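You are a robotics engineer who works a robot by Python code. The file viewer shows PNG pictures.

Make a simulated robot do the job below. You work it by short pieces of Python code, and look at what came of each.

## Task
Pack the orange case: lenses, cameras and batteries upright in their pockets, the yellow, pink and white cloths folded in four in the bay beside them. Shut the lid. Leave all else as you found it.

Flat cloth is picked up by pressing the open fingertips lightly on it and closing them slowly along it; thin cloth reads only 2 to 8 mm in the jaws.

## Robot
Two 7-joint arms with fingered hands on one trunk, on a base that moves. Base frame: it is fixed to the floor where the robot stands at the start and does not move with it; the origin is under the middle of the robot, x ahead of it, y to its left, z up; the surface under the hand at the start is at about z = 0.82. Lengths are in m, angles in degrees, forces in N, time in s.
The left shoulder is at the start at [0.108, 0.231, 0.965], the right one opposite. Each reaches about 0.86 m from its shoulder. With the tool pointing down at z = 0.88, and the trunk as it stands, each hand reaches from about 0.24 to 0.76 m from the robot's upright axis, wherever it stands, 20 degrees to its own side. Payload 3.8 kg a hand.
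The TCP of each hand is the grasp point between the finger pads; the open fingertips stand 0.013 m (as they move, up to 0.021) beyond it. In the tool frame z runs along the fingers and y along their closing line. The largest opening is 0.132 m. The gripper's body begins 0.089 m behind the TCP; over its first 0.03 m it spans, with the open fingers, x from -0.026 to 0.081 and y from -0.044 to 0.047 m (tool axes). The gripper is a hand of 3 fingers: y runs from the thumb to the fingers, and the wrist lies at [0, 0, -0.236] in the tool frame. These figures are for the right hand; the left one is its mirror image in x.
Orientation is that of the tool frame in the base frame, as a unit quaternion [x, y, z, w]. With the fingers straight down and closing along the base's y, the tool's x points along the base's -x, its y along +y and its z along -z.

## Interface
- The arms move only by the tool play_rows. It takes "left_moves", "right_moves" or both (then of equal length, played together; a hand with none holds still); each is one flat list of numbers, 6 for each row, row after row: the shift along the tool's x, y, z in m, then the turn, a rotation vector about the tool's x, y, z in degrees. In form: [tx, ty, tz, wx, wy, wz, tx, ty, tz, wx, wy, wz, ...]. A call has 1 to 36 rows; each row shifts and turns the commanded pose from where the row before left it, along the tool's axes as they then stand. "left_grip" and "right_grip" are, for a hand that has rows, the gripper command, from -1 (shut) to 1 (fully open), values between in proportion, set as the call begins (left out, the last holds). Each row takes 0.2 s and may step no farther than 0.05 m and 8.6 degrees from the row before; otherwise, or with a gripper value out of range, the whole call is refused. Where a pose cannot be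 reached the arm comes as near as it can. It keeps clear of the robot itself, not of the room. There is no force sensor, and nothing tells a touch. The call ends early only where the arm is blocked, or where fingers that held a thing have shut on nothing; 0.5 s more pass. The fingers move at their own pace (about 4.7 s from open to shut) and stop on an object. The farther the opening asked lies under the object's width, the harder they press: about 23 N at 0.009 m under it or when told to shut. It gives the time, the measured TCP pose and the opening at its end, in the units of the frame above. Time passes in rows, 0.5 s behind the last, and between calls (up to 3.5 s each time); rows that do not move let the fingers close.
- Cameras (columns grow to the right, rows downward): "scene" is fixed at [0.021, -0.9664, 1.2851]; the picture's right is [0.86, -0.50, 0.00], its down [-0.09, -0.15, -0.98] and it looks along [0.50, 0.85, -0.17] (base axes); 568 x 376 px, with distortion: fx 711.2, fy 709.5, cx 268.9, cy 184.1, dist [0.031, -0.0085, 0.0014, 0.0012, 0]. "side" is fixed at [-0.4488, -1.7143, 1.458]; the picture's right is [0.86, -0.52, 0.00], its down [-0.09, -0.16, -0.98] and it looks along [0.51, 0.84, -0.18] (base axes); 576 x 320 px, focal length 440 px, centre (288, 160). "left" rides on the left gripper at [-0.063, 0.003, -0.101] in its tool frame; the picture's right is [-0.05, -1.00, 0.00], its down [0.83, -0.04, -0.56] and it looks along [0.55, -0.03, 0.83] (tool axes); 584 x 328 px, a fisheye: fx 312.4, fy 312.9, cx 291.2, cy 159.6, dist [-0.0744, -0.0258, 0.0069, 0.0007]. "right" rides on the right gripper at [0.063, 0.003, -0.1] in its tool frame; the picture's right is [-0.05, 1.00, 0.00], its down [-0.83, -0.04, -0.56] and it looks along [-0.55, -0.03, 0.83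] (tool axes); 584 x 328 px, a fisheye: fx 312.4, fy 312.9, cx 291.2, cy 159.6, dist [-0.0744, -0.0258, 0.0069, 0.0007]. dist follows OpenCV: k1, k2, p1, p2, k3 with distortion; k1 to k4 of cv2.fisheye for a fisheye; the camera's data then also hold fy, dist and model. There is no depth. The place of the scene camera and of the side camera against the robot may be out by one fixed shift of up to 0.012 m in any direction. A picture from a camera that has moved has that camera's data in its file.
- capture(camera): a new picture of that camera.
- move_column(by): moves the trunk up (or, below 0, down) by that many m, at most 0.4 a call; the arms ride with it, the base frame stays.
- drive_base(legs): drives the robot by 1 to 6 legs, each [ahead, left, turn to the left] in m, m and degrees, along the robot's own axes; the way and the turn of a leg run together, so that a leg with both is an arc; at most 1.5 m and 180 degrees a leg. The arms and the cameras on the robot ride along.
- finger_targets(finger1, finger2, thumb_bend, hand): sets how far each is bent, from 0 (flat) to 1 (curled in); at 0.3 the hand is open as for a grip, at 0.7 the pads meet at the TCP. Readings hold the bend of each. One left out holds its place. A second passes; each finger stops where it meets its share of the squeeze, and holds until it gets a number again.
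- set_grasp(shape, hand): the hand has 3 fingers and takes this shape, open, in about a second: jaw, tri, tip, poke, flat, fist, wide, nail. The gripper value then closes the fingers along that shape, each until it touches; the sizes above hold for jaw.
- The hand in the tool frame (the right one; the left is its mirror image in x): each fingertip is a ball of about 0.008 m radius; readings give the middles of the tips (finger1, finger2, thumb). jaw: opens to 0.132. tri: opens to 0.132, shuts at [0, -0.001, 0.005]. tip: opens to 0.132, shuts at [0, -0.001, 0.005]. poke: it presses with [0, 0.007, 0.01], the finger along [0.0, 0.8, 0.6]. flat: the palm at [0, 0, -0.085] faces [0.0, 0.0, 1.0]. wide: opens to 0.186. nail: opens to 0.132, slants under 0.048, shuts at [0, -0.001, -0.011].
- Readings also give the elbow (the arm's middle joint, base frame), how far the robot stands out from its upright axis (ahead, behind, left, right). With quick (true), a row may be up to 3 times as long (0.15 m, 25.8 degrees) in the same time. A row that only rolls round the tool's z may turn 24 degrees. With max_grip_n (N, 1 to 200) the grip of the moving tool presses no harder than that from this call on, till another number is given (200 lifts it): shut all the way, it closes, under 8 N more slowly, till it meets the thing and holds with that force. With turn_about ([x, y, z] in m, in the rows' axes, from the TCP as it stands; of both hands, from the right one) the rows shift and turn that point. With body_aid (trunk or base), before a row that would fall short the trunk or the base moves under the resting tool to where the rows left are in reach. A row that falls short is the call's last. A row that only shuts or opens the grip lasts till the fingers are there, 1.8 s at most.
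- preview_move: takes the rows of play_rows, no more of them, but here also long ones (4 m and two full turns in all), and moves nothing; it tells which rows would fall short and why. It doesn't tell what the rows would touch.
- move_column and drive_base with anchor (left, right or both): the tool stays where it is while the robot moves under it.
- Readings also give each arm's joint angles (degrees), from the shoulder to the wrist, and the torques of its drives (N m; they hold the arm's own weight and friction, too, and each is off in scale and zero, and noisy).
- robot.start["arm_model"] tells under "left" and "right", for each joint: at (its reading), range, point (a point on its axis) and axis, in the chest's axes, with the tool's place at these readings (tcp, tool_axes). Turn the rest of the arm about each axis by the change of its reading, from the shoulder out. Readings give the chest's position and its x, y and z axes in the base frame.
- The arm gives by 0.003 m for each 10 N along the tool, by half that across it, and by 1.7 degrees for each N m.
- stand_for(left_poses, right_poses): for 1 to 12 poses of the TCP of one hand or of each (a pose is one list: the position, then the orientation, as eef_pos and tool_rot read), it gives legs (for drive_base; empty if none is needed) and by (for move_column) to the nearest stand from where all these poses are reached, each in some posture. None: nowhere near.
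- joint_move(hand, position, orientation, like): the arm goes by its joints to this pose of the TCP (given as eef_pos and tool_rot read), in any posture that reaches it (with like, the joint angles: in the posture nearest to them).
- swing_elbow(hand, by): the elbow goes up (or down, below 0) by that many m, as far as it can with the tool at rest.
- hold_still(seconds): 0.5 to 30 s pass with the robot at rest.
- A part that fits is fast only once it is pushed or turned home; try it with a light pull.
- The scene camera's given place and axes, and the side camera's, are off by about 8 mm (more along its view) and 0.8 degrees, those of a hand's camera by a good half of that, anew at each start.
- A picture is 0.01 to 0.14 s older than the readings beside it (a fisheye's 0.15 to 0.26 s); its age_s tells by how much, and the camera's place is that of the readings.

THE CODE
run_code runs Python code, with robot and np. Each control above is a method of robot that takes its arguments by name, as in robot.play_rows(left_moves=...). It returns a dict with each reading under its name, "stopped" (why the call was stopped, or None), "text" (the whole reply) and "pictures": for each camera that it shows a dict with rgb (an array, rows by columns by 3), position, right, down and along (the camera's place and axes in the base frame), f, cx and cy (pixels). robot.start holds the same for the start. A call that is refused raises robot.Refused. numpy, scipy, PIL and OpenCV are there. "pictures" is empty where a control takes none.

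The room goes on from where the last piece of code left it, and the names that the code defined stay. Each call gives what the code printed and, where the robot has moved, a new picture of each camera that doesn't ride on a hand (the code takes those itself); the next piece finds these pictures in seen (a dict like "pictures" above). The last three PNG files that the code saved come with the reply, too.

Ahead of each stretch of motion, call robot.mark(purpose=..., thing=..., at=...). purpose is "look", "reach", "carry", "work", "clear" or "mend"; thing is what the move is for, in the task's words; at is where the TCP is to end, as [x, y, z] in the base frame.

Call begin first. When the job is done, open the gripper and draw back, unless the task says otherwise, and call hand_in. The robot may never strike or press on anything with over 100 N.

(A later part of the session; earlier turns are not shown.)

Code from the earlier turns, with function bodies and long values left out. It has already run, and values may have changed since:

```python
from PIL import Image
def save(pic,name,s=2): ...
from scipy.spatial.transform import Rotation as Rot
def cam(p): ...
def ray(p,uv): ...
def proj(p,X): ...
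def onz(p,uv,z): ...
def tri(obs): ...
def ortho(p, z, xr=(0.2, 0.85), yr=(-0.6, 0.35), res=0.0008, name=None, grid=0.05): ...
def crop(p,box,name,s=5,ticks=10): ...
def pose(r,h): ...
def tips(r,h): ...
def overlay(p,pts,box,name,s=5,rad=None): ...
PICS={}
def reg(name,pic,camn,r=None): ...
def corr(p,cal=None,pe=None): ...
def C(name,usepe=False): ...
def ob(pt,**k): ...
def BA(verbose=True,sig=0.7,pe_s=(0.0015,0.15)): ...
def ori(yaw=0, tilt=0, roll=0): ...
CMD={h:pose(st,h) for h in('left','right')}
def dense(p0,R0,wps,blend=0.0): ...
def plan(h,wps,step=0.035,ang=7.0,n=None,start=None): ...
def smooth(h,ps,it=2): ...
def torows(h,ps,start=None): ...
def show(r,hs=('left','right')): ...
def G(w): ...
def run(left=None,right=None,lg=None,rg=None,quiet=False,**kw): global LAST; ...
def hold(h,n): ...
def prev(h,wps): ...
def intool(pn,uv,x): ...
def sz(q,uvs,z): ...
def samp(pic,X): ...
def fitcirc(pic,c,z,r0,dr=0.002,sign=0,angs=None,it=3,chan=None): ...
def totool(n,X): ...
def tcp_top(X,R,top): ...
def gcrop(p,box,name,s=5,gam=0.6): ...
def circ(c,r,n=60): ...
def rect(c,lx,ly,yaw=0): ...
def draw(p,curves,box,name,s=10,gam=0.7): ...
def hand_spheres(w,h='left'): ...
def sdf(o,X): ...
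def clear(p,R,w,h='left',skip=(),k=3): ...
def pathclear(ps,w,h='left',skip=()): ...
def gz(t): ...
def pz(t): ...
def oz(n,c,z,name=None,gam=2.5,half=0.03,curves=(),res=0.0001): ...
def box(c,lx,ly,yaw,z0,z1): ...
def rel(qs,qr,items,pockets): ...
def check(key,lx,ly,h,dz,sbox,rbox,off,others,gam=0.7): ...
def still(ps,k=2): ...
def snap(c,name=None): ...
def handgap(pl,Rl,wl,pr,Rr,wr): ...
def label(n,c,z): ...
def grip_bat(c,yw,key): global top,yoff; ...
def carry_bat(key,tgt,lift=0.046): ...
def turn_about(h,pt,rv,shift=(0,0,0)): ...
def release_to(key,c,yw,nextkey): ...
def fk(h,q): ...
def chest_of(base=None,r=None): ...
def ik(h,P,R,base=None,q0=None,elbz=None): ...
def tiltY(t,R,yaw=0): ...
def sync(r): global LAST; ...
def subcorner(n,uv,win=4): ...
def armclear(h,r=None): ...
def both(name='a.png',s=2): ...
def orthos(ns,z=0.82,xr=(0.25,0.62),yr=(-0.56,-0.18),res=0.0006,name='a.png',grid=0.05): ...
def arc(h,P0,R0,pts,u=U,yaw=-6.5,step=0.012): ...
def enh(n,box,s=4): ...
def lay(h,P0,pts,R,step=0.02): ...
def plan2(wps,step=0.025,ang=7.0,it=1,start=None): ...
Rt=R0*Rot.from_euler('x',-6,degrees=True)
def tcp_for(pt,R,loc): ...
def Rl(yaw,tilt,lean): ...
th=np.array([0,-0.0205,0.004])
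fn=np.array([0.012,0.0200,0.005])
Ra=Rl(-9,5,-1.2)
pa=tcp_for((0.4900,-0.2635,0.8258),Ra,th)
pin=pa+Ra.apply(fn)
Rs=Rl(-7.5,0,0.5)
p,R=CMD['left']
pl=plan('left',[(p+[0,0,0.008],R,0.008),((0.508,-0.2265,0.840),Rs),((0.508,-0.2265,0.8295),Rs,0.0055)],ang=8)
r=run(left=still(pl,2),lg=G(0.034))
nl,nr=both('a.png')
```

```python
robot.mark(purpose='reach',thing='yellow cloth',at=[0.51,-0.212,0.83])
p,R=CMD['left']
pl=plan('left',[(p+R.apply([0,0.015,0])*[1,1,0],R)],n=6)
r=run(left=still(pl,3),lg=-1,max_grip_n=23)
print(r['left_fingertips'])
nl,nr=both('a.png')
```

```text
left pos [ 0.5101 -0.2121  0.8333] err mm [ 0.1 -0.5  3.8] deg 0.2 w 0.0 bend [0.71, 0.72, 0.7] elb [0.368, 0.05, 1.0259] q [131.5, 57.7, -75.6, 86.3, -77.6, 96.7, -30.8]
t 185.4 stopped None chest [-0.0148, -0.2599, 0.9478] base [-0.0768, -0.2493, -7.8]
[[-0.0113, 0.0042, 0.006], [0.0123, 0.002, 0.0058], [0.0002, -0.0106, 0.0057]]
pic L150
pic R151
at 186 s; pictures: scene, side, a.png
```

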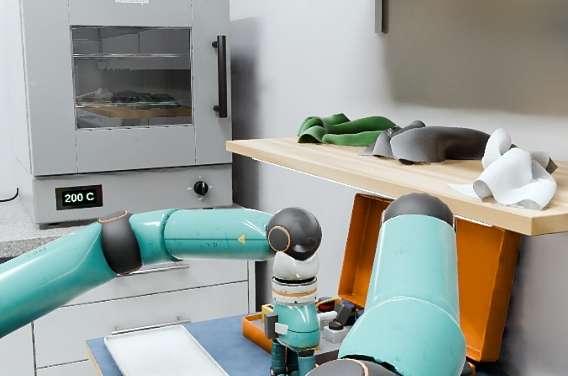

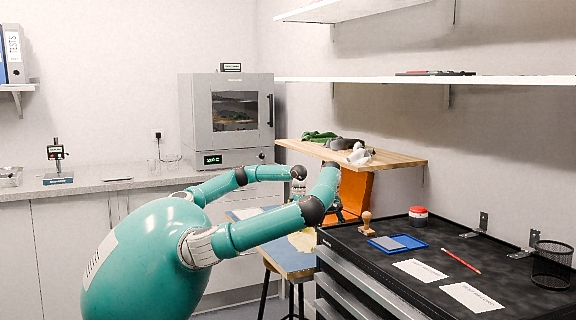

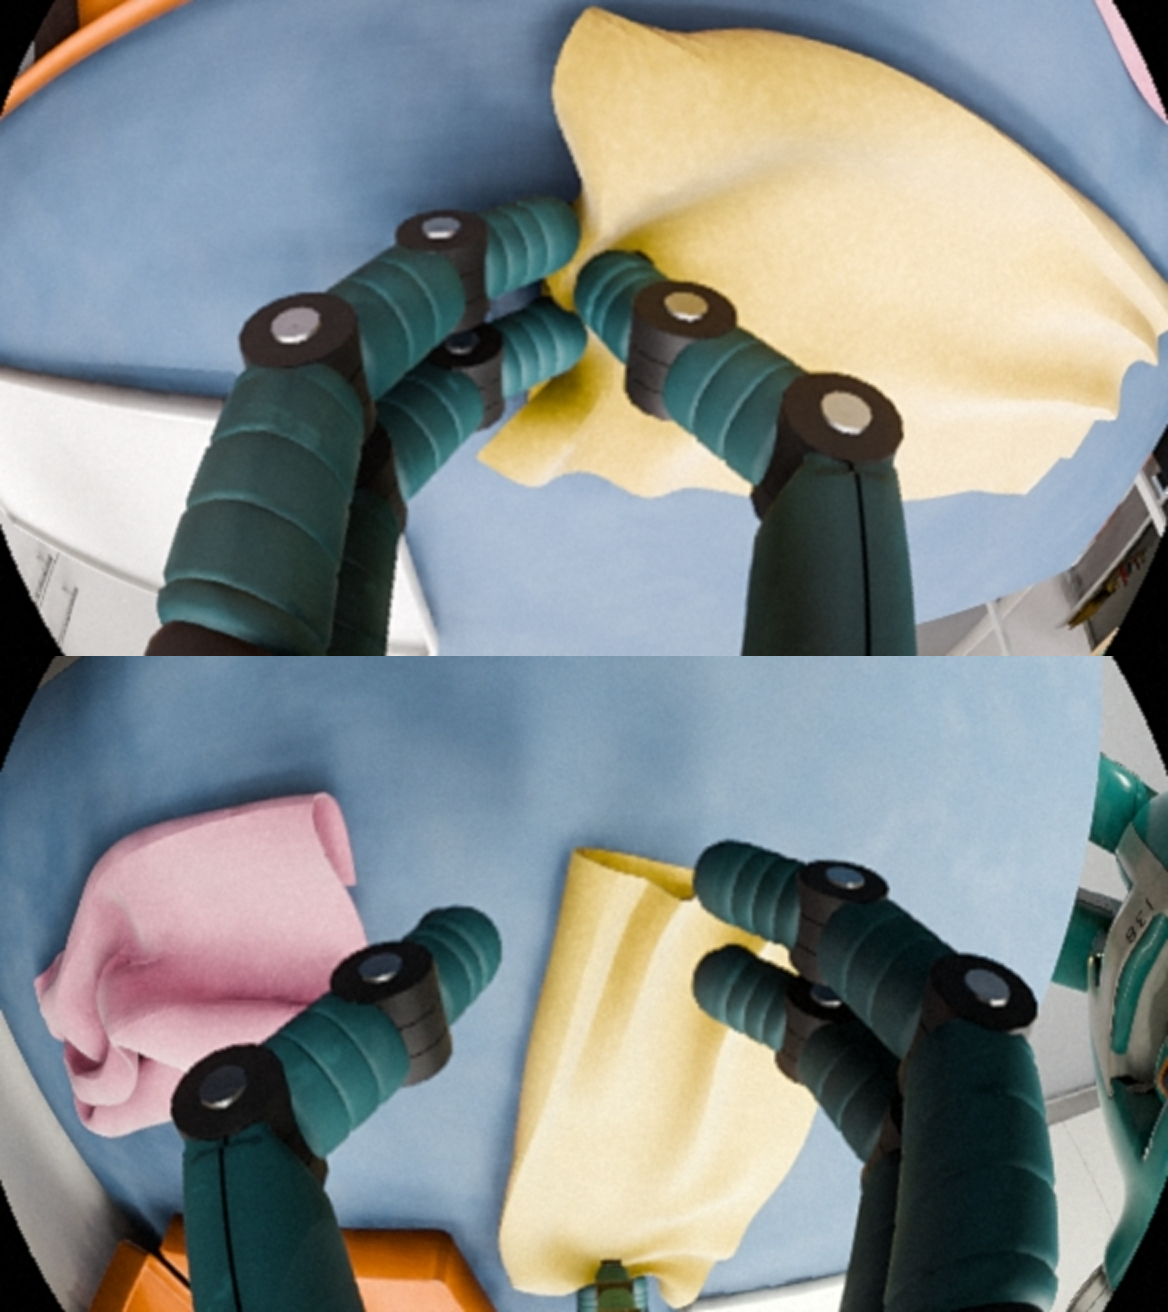

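```python
orthos(['L150','R151'],z=0.821,xr=(0.36,0.59),yr=(-0.47,-0.16),res=0.0004,name='b.png')
Image.fromarray(np.vstack([enh('L150',(224,90,584,270),4),enh('R151',(160,70,520,328),4)])).save('a.png')
```

```text
at 186 s; pictures: b.png, a.png
```

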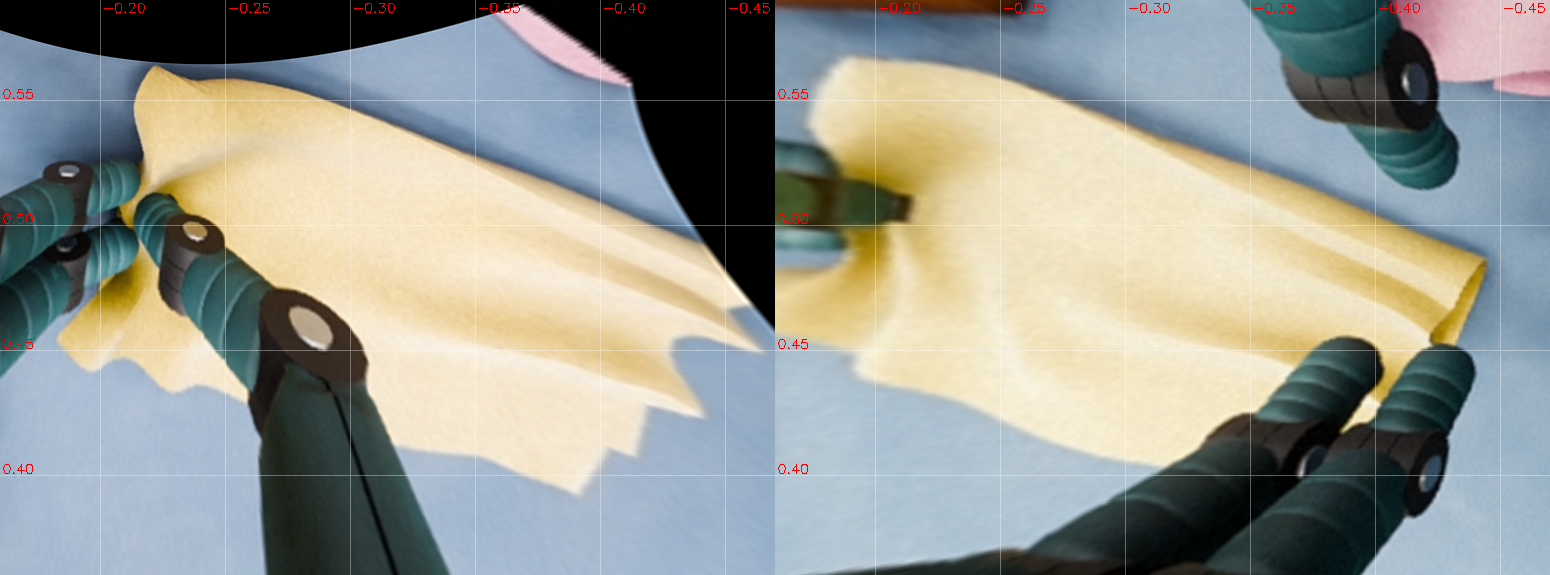

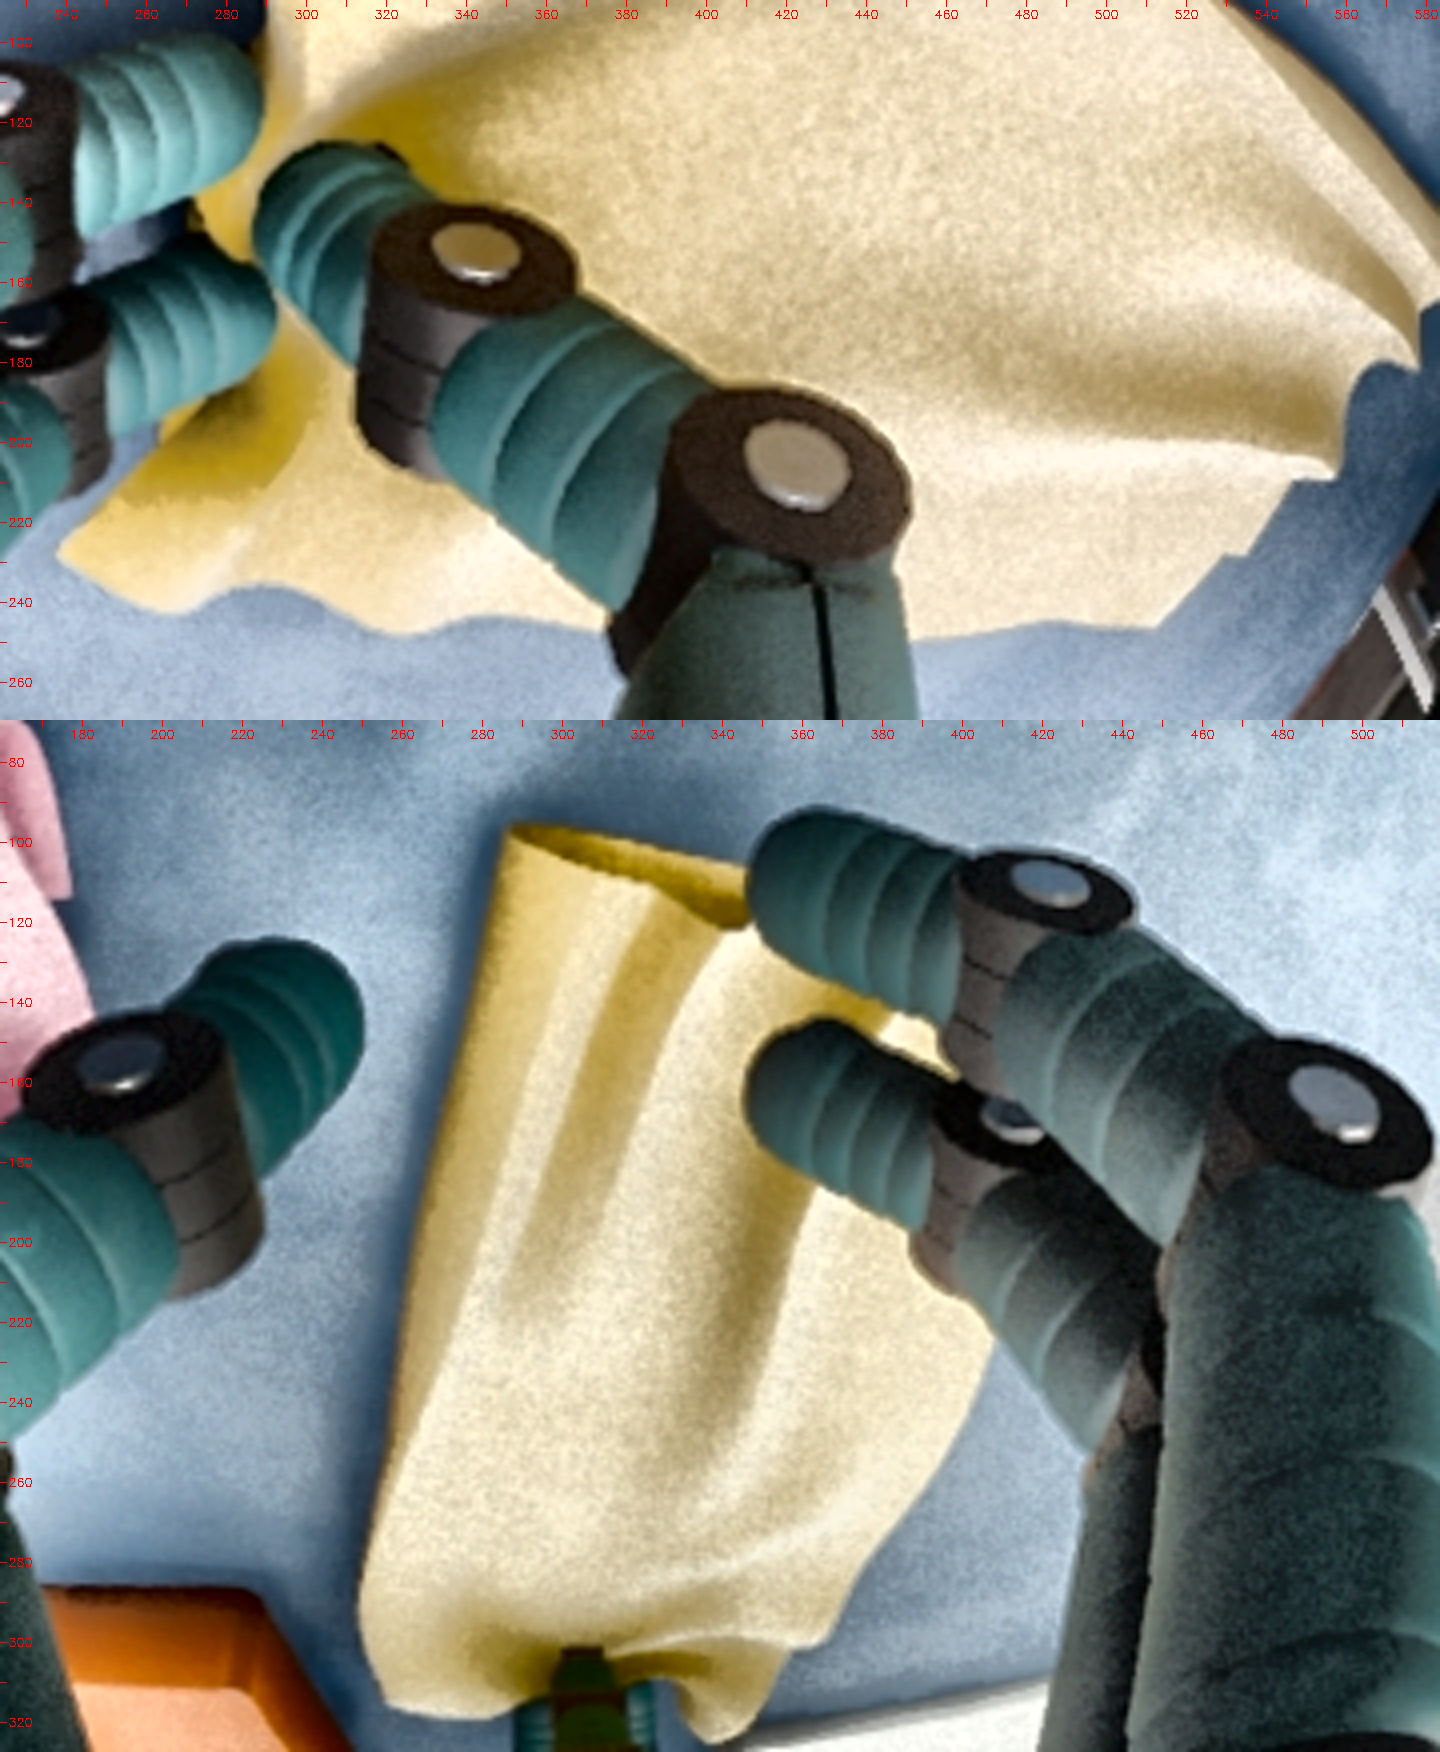

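```python
robot.mark(purpose='mend',thing='yellow cloth',at=[0.508,-0.238,0.845])
p,R=CMD['left']; ey=R.apply([0,1,0])*[1,1,0]
pl=smooth('left',plan('left',[(p+[0,0,0.012],R,0.006),(p-ey*0.026+[0.002,0,0.016],R,0.009)]),1)
r=run(left=still(pl,2))
print(r['left_fingertips'])
nl,nr=both('a.png')
orthos([nl,nr],z=0.821,xr=(0.36,0.59),yr=(-0.47,-0.16),res=0.0004,name='b.png')
```

```text
left pos [ 0.5084 -0.2384  0.8462] err mm [-0.2 -1.   0.7] deg 0.2 w 0.0 bend [0.72, 0.72, 0.7] elb [0.3708, 0.025, 1.0359] q [134.3, 53.6, -76.8, 82.7, -76.3, 97.2, -29.8]
t 187.3 stopped None chest [-0.0146, -0.26, 0.9481] base [-0.0768, -0.2493, -7.8]
[[-0.0124, 0.0024, 0.005], [0.0126, 0.0001, 0.0053], [-0.0002, -0.0059, 0.0029]]
pic L152
pic R153
at 187 s; pictures: scene, side, a.png, b.png
```

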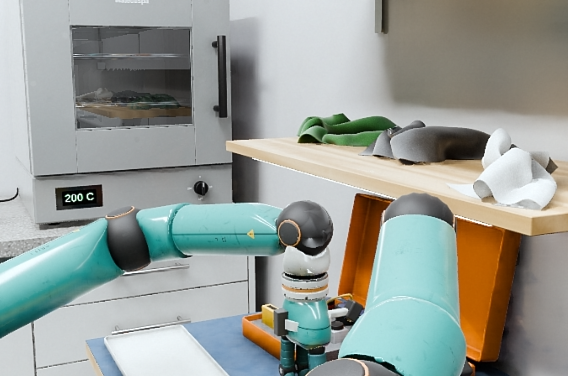

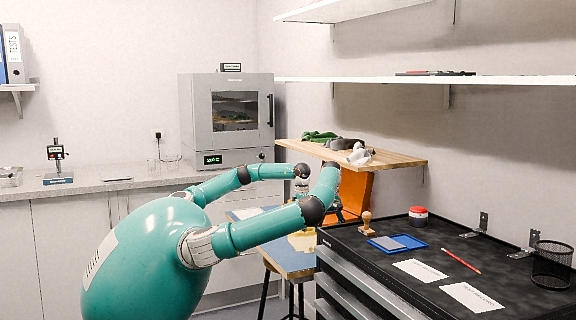

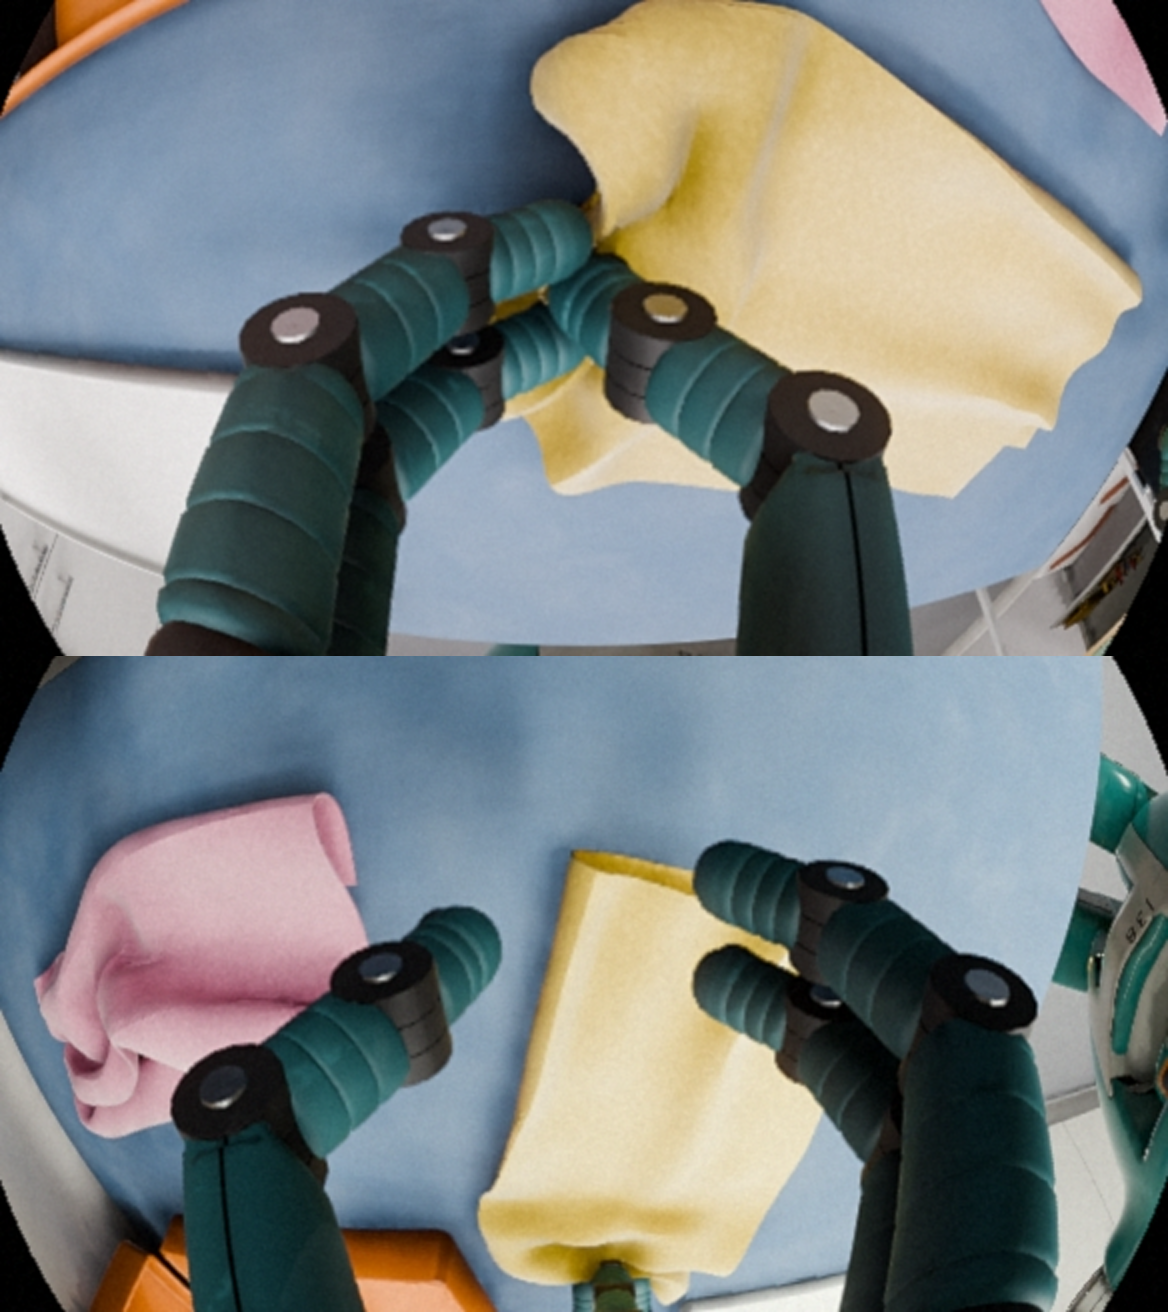

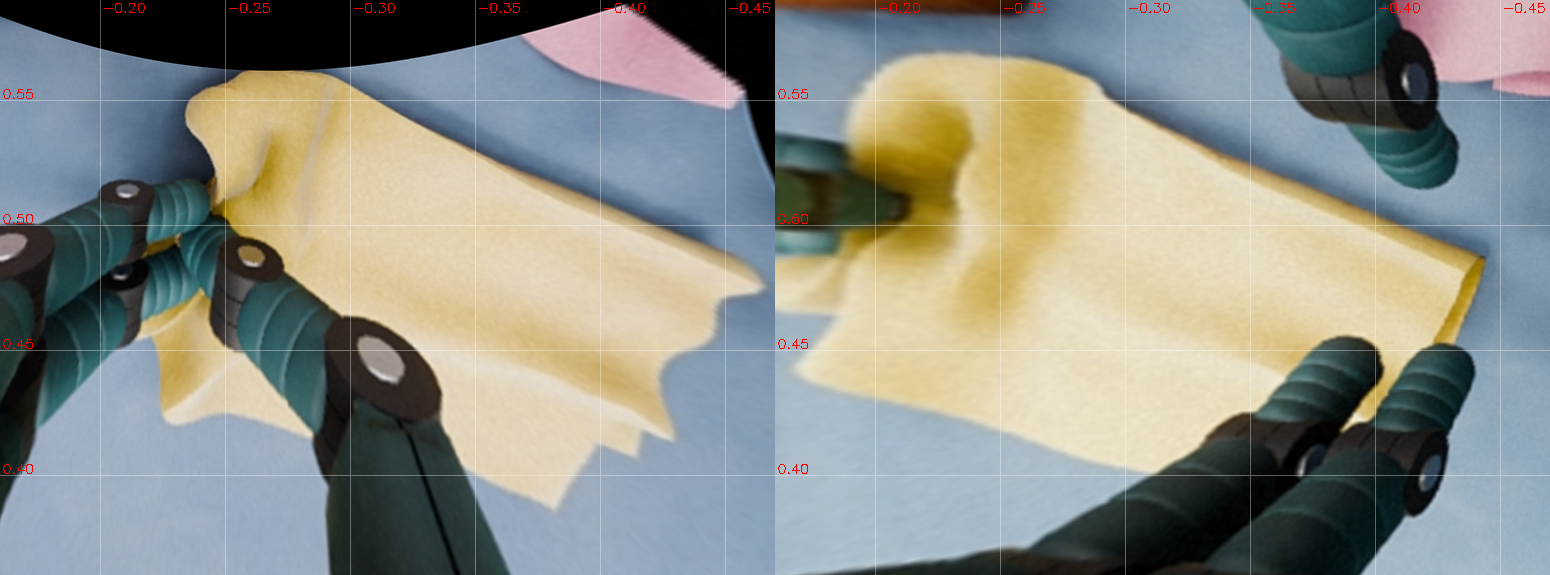

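```python
robot.mark(purpose='carry',thing='yellow cloth',at=[0.495,-0.235,0.915])
p,R=CMD['left']
pl=plan('left',[((0.495,-0.235,0.915),R,0.018)])
print(pathclear(pl,0,'left'))
r=run(left=still(pl,2))
print(r['left_fingertips'])
nl,nr=both('a.png')
s=snap('scene');d=snap('side')
Image.fromarray(np.hstack([crop(PICS[s],(220,276,380,376),None,5)[:500],crop(PICS[d],(255,175,355,275),None,5)[:500]])).save('b.png')
```

```text
[('shelf', 30.0), ('table', 31.8), ('wallF', 56.7), ('tray', 64.6)]
left pos [ 0.4951 -0.2356  0.9161] err mm [ 0.1 -0.6  1.1] deg 0.2 w 0.0 bend [0.72, 0.72, 0.7] elb [0.3621, 0.02, 1.067] q [140.5, 53.6, -74.0, 79.9, -72.8, 104.6, -29.4]
t 188.6 stopped None chest [-0.0145, -0.26, 0.9481] base [-0.0767, -0.2493, -7.8]
[[-0.0117, 0.0017, 0.0043], [0.0126, 0.0001, 0.0053], [-0.0002, -0.0059, 0.0029]]
pic L154
pic R155
pic S156
pic D157
at 189 s; pictures: scene, side, a.png, b.png
```

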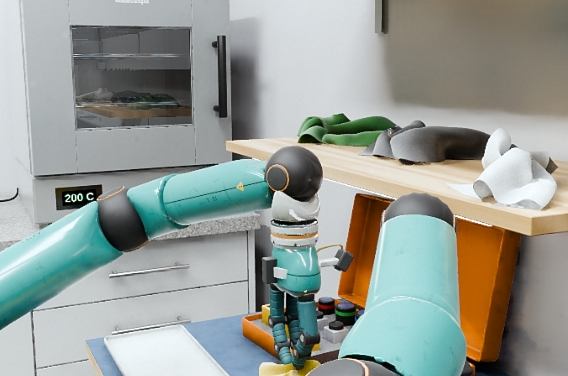

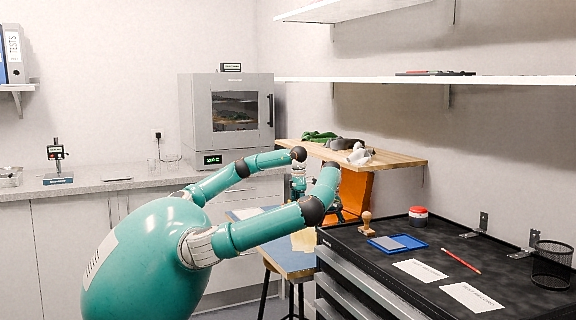

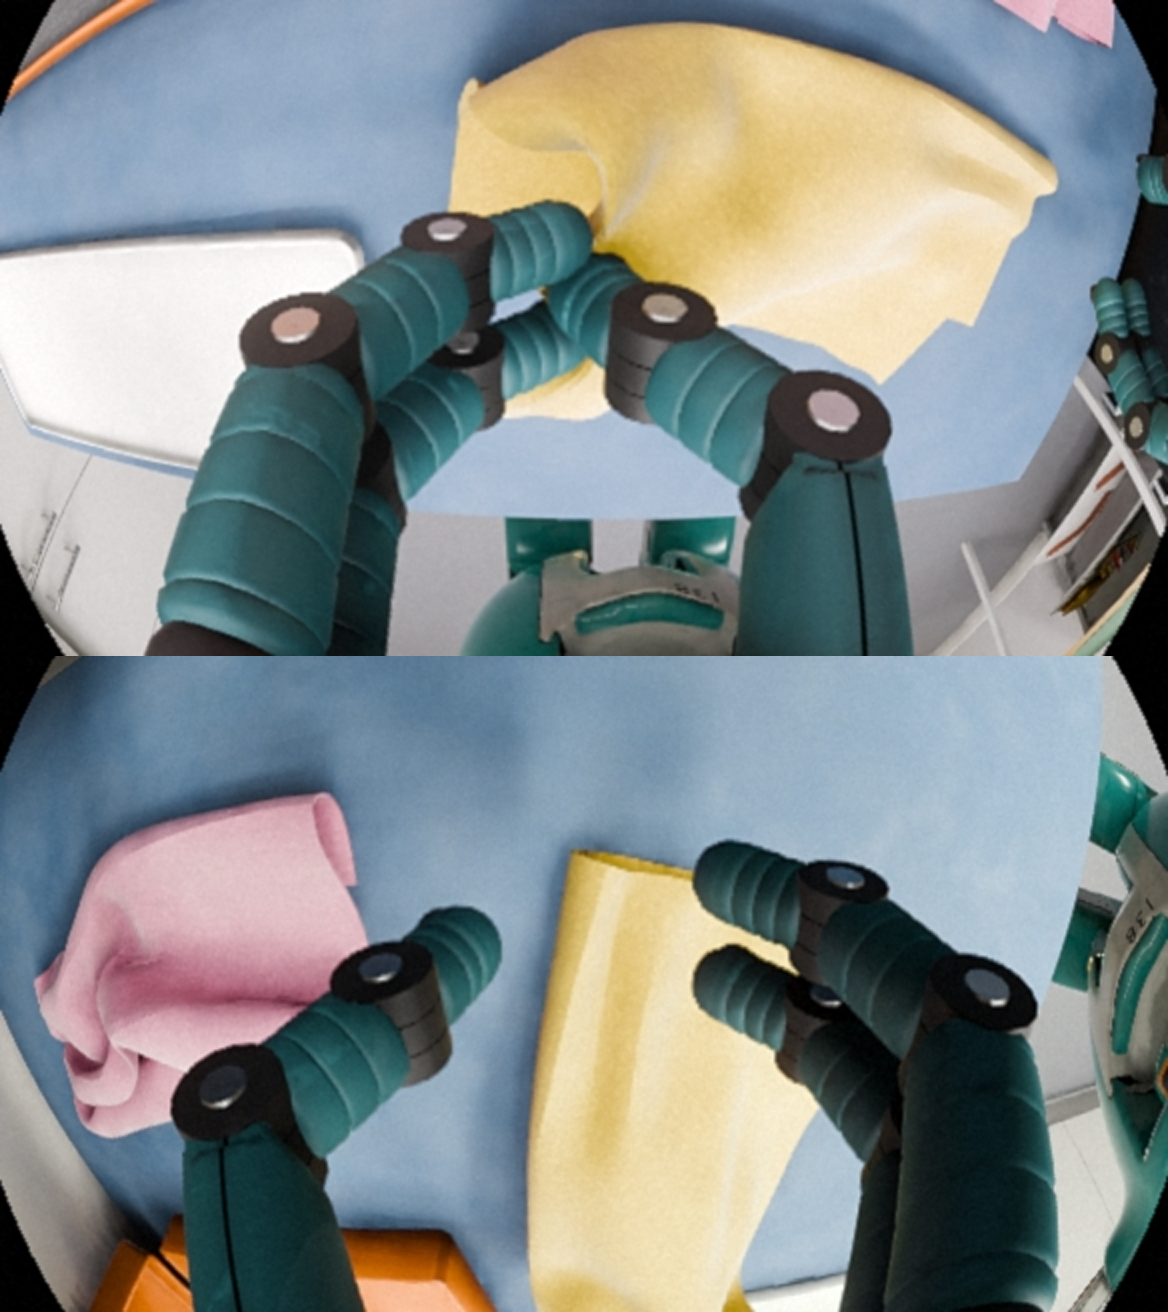

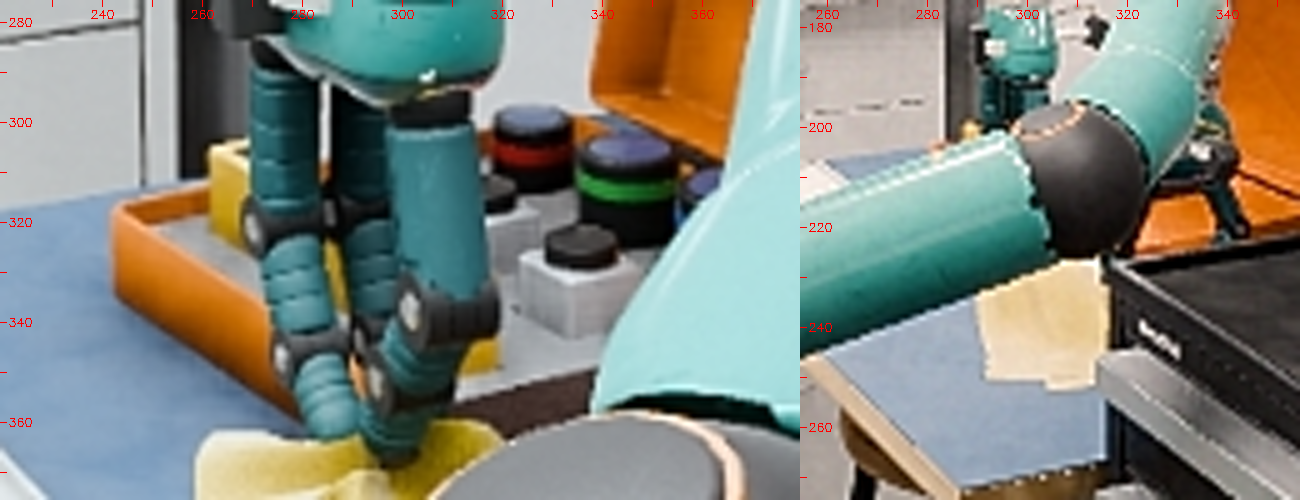

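```python
orthos(['L154','L148'],z=0.820,xr=(0.36,0.59),yr=(-0.47,-0.16),res=0.0004,name='b.png')
Image.fromarray(enh('L154',(190,0,400,220),5)).save('a.png')
print(onz(C('L154'),[(236,40),(228,70),(225,98)],0.82).round(4))
```

```text
[[ 0.5215 -0.2054  0.82  ]
 [ 0.5013 -0.197   0.82  ]
 [ 0.4811 -0.1916  0.82  ]]
at 189 s; pictures: b.png, a.png
```

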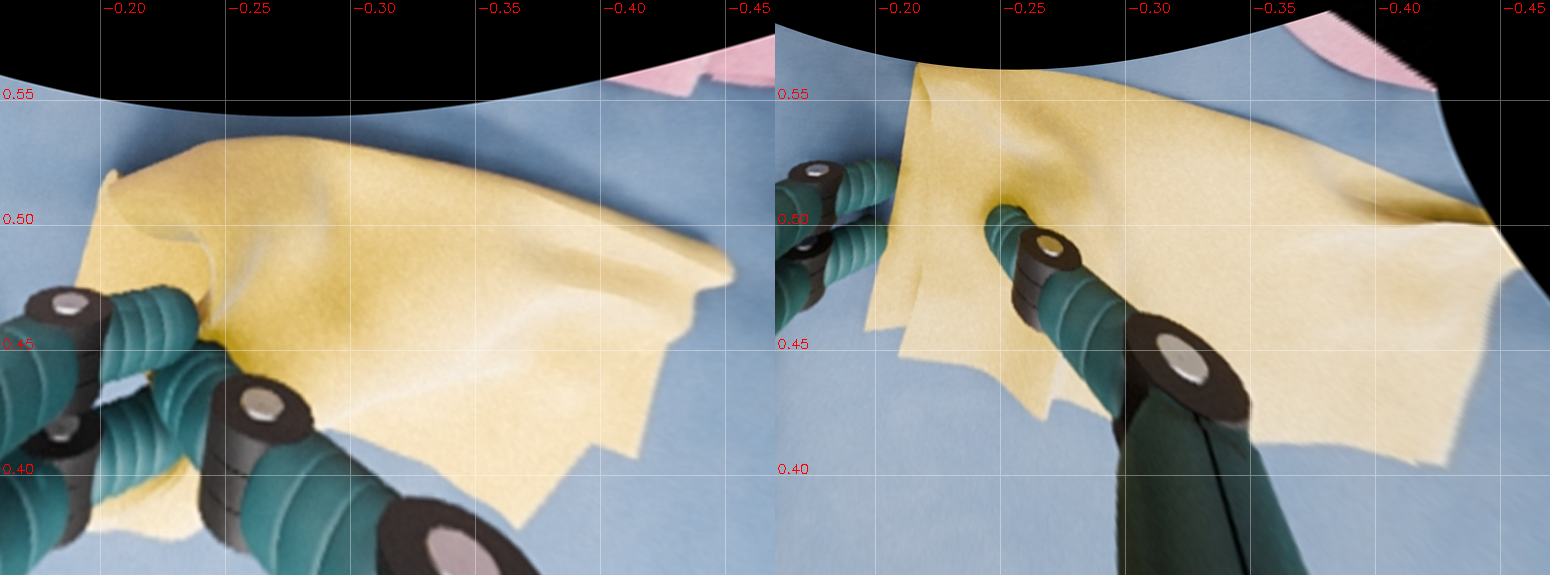

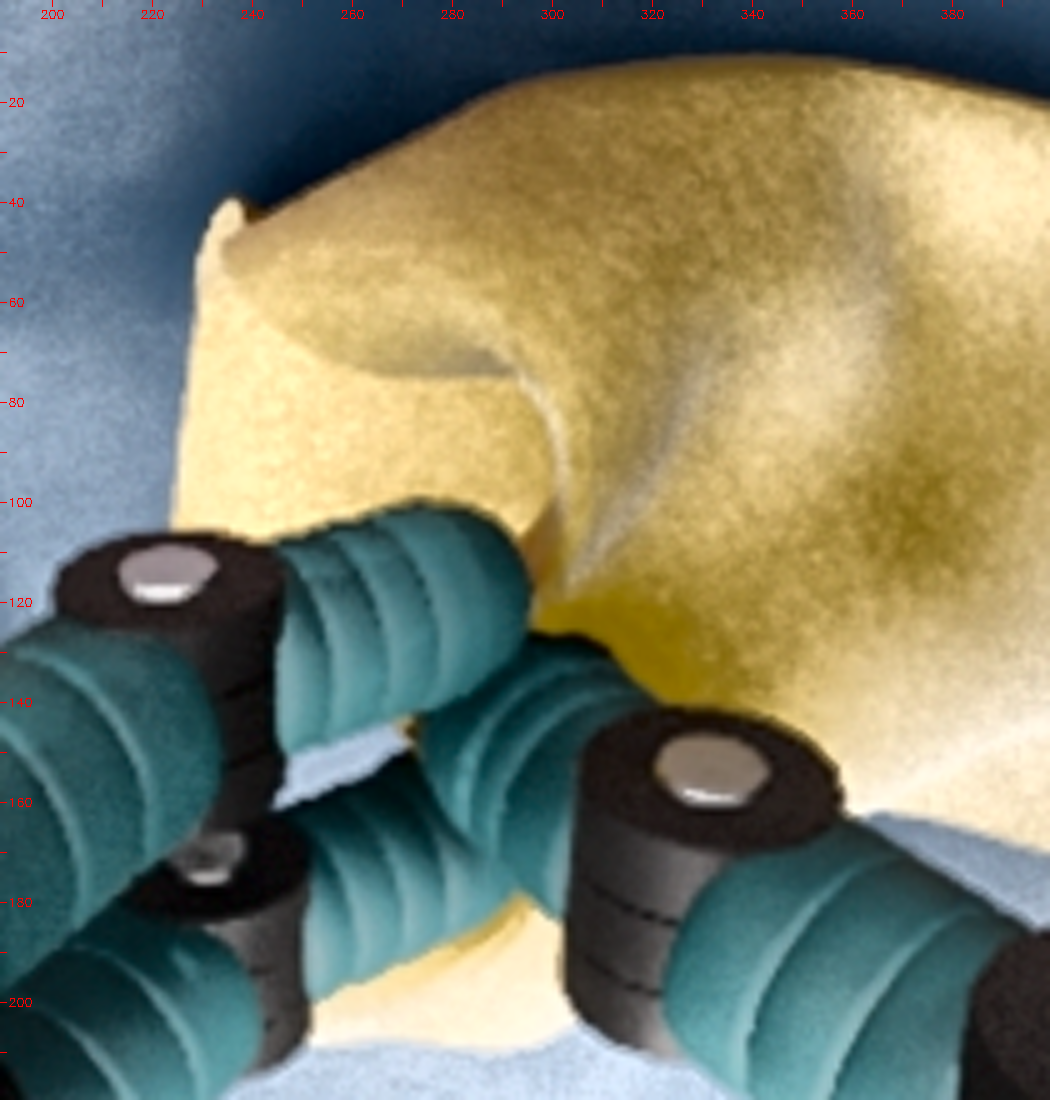

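```python
robot.mark(purpose='mend',thing='yellow cloth',at=[0.509,-0.237,0.836])
pl=smooth('left',plan('left',[((0.535,-0.247,0.892),Rl(-12,15,0)),((0.553,-0.254,0.868),Rl(-16,20,0)),((0.533,-0.247,0.848),Rl(-16,10,-2)),((0.509,-0.237,0.836),Rl(-16,0,-4))],step=0.014,ang=6),1)
print(len(pl),pathclear(pl,0,'left'))
if pathclear(pl,0,'left',skip=('table',))[0][1]>8:
    r=run(left=still(pl,2))
    nl,nr=both('a.png')
    orthos([nl,nr],z=0.821,xr=(0.36,0.60),yr=(-0.47,-0.15),res=0.0004,name='b.png')
```

```text
13 [('table', 5.5), ('wallF', 14.3), ('wallR', 21.1), ('shelf', 41.0)]
left pos [ 0.5088 -0.2382  0.8372] err mm [-0.2 -1.2  1.2] deg 0.3 w 0.0 bend [0.72, 0.73, 0.71] elb [0.3739, 0.012, 1.0359] q [135.1, 51.4, -78.6, 82.6, -78.9, 99.0, -36.9]
t 191.9 stopped None chest [-0.0145, -0.26, 0.9473] base [-0.0768, -0.2493, -7.8]
pic L158
pic R159
at 192 s; pictures: scene, side, a.png, b.png
```

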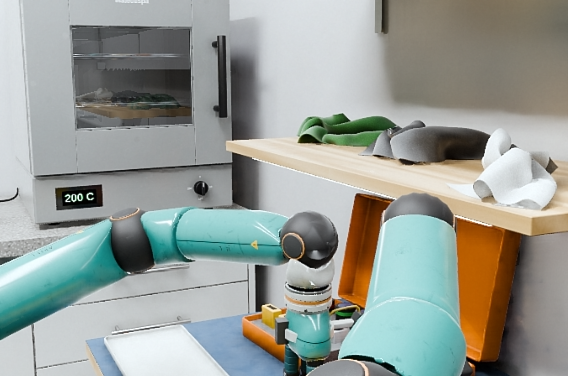

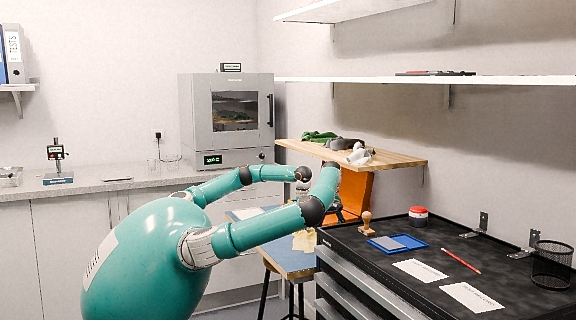

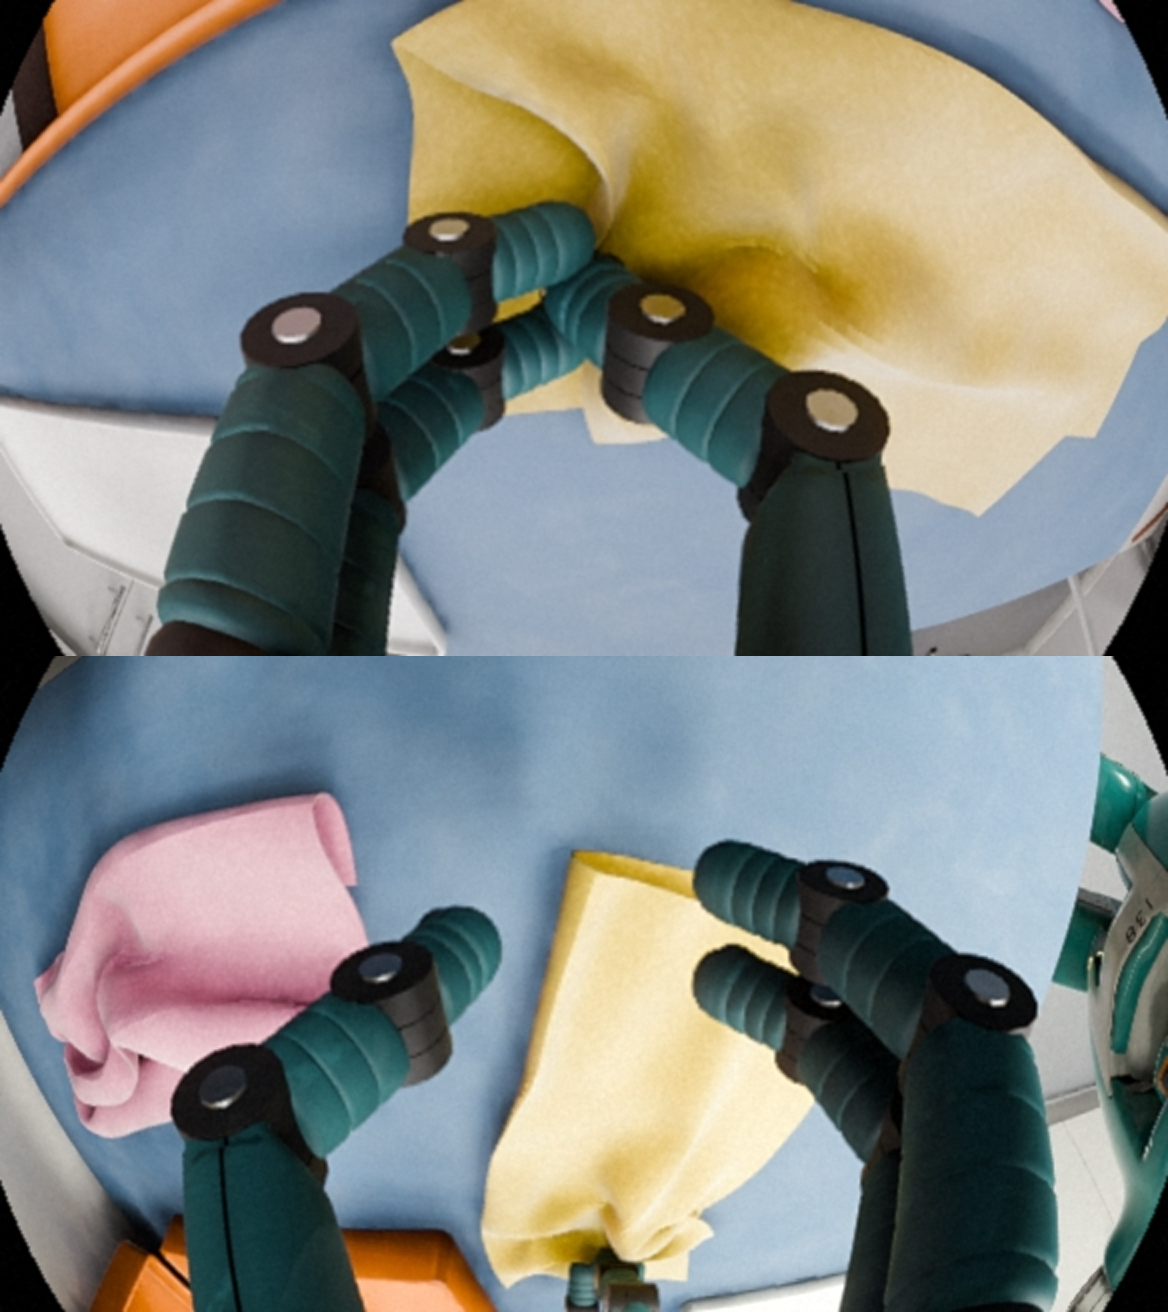

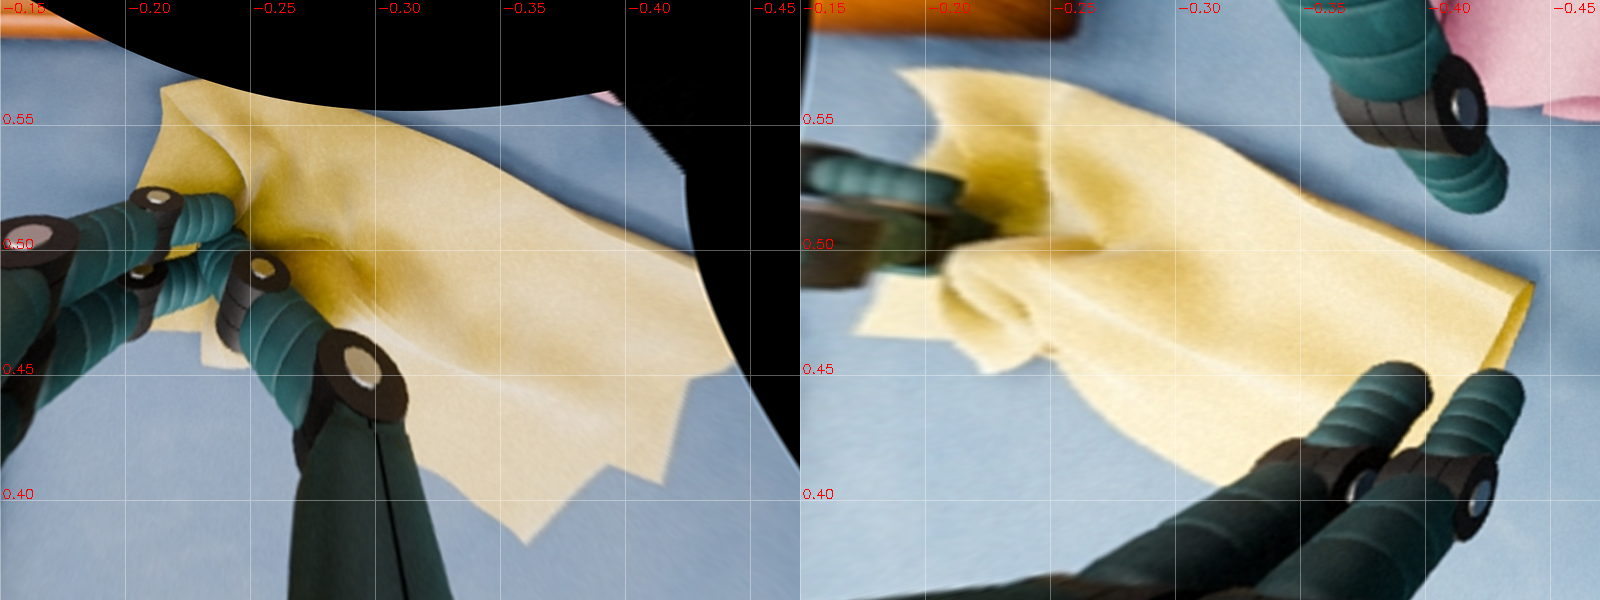

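```python
robot.mark(purpose='mend',thing='yellow cloth',at=[0.513,-0.222,0.836])
Ro=Rl(-16,0,-7); thp=np.array([0.5075,-0.2415,0.8282])
pl=plan('left',[(tcp_for(thp,Ro,[0,-0.008,0.004]),Ro)],n=1)
pl+=plan('left',[(tcp_for(thp,Ro,[0,-0.0225,0.004]),Ro)],n=5,start=pl[-1])
r=run(left=still(pl,3),lg=G(0.029))
print(tips(r,'left').round(4))
nl,nr=both('a.png')
orthos([nl,nr],z=0.821,xr=(0.36,0.60),yr=(-0.47,-0.15),res=0.0004,name='b.png')
```

```text
left pos [ 0.5133 -0.2215  0.836 ] err mm [-0.2 -1.   1.1] deg 0.3 w 0.0288 bend [0.61, 0.61, 0.61] elb [0.373, 0.0169, 1.037] q [135.2, 52.2, -79.6, 82.8, -80.0, 100.7, -37.9]
t 194.0 stopped None chest [-0.0144, -0.26, 0.9473] base [-0.0768, -0.2493, -7.8]
[[ 0.5315 -0.202   0.8342]
 [ 0.5088 -0.1962  0.8338]
 [ 0.5065 -0.243   0.8294]]
pic L160
pic R161
at 194 s; pictures: scene, side, a.png, b.png
```

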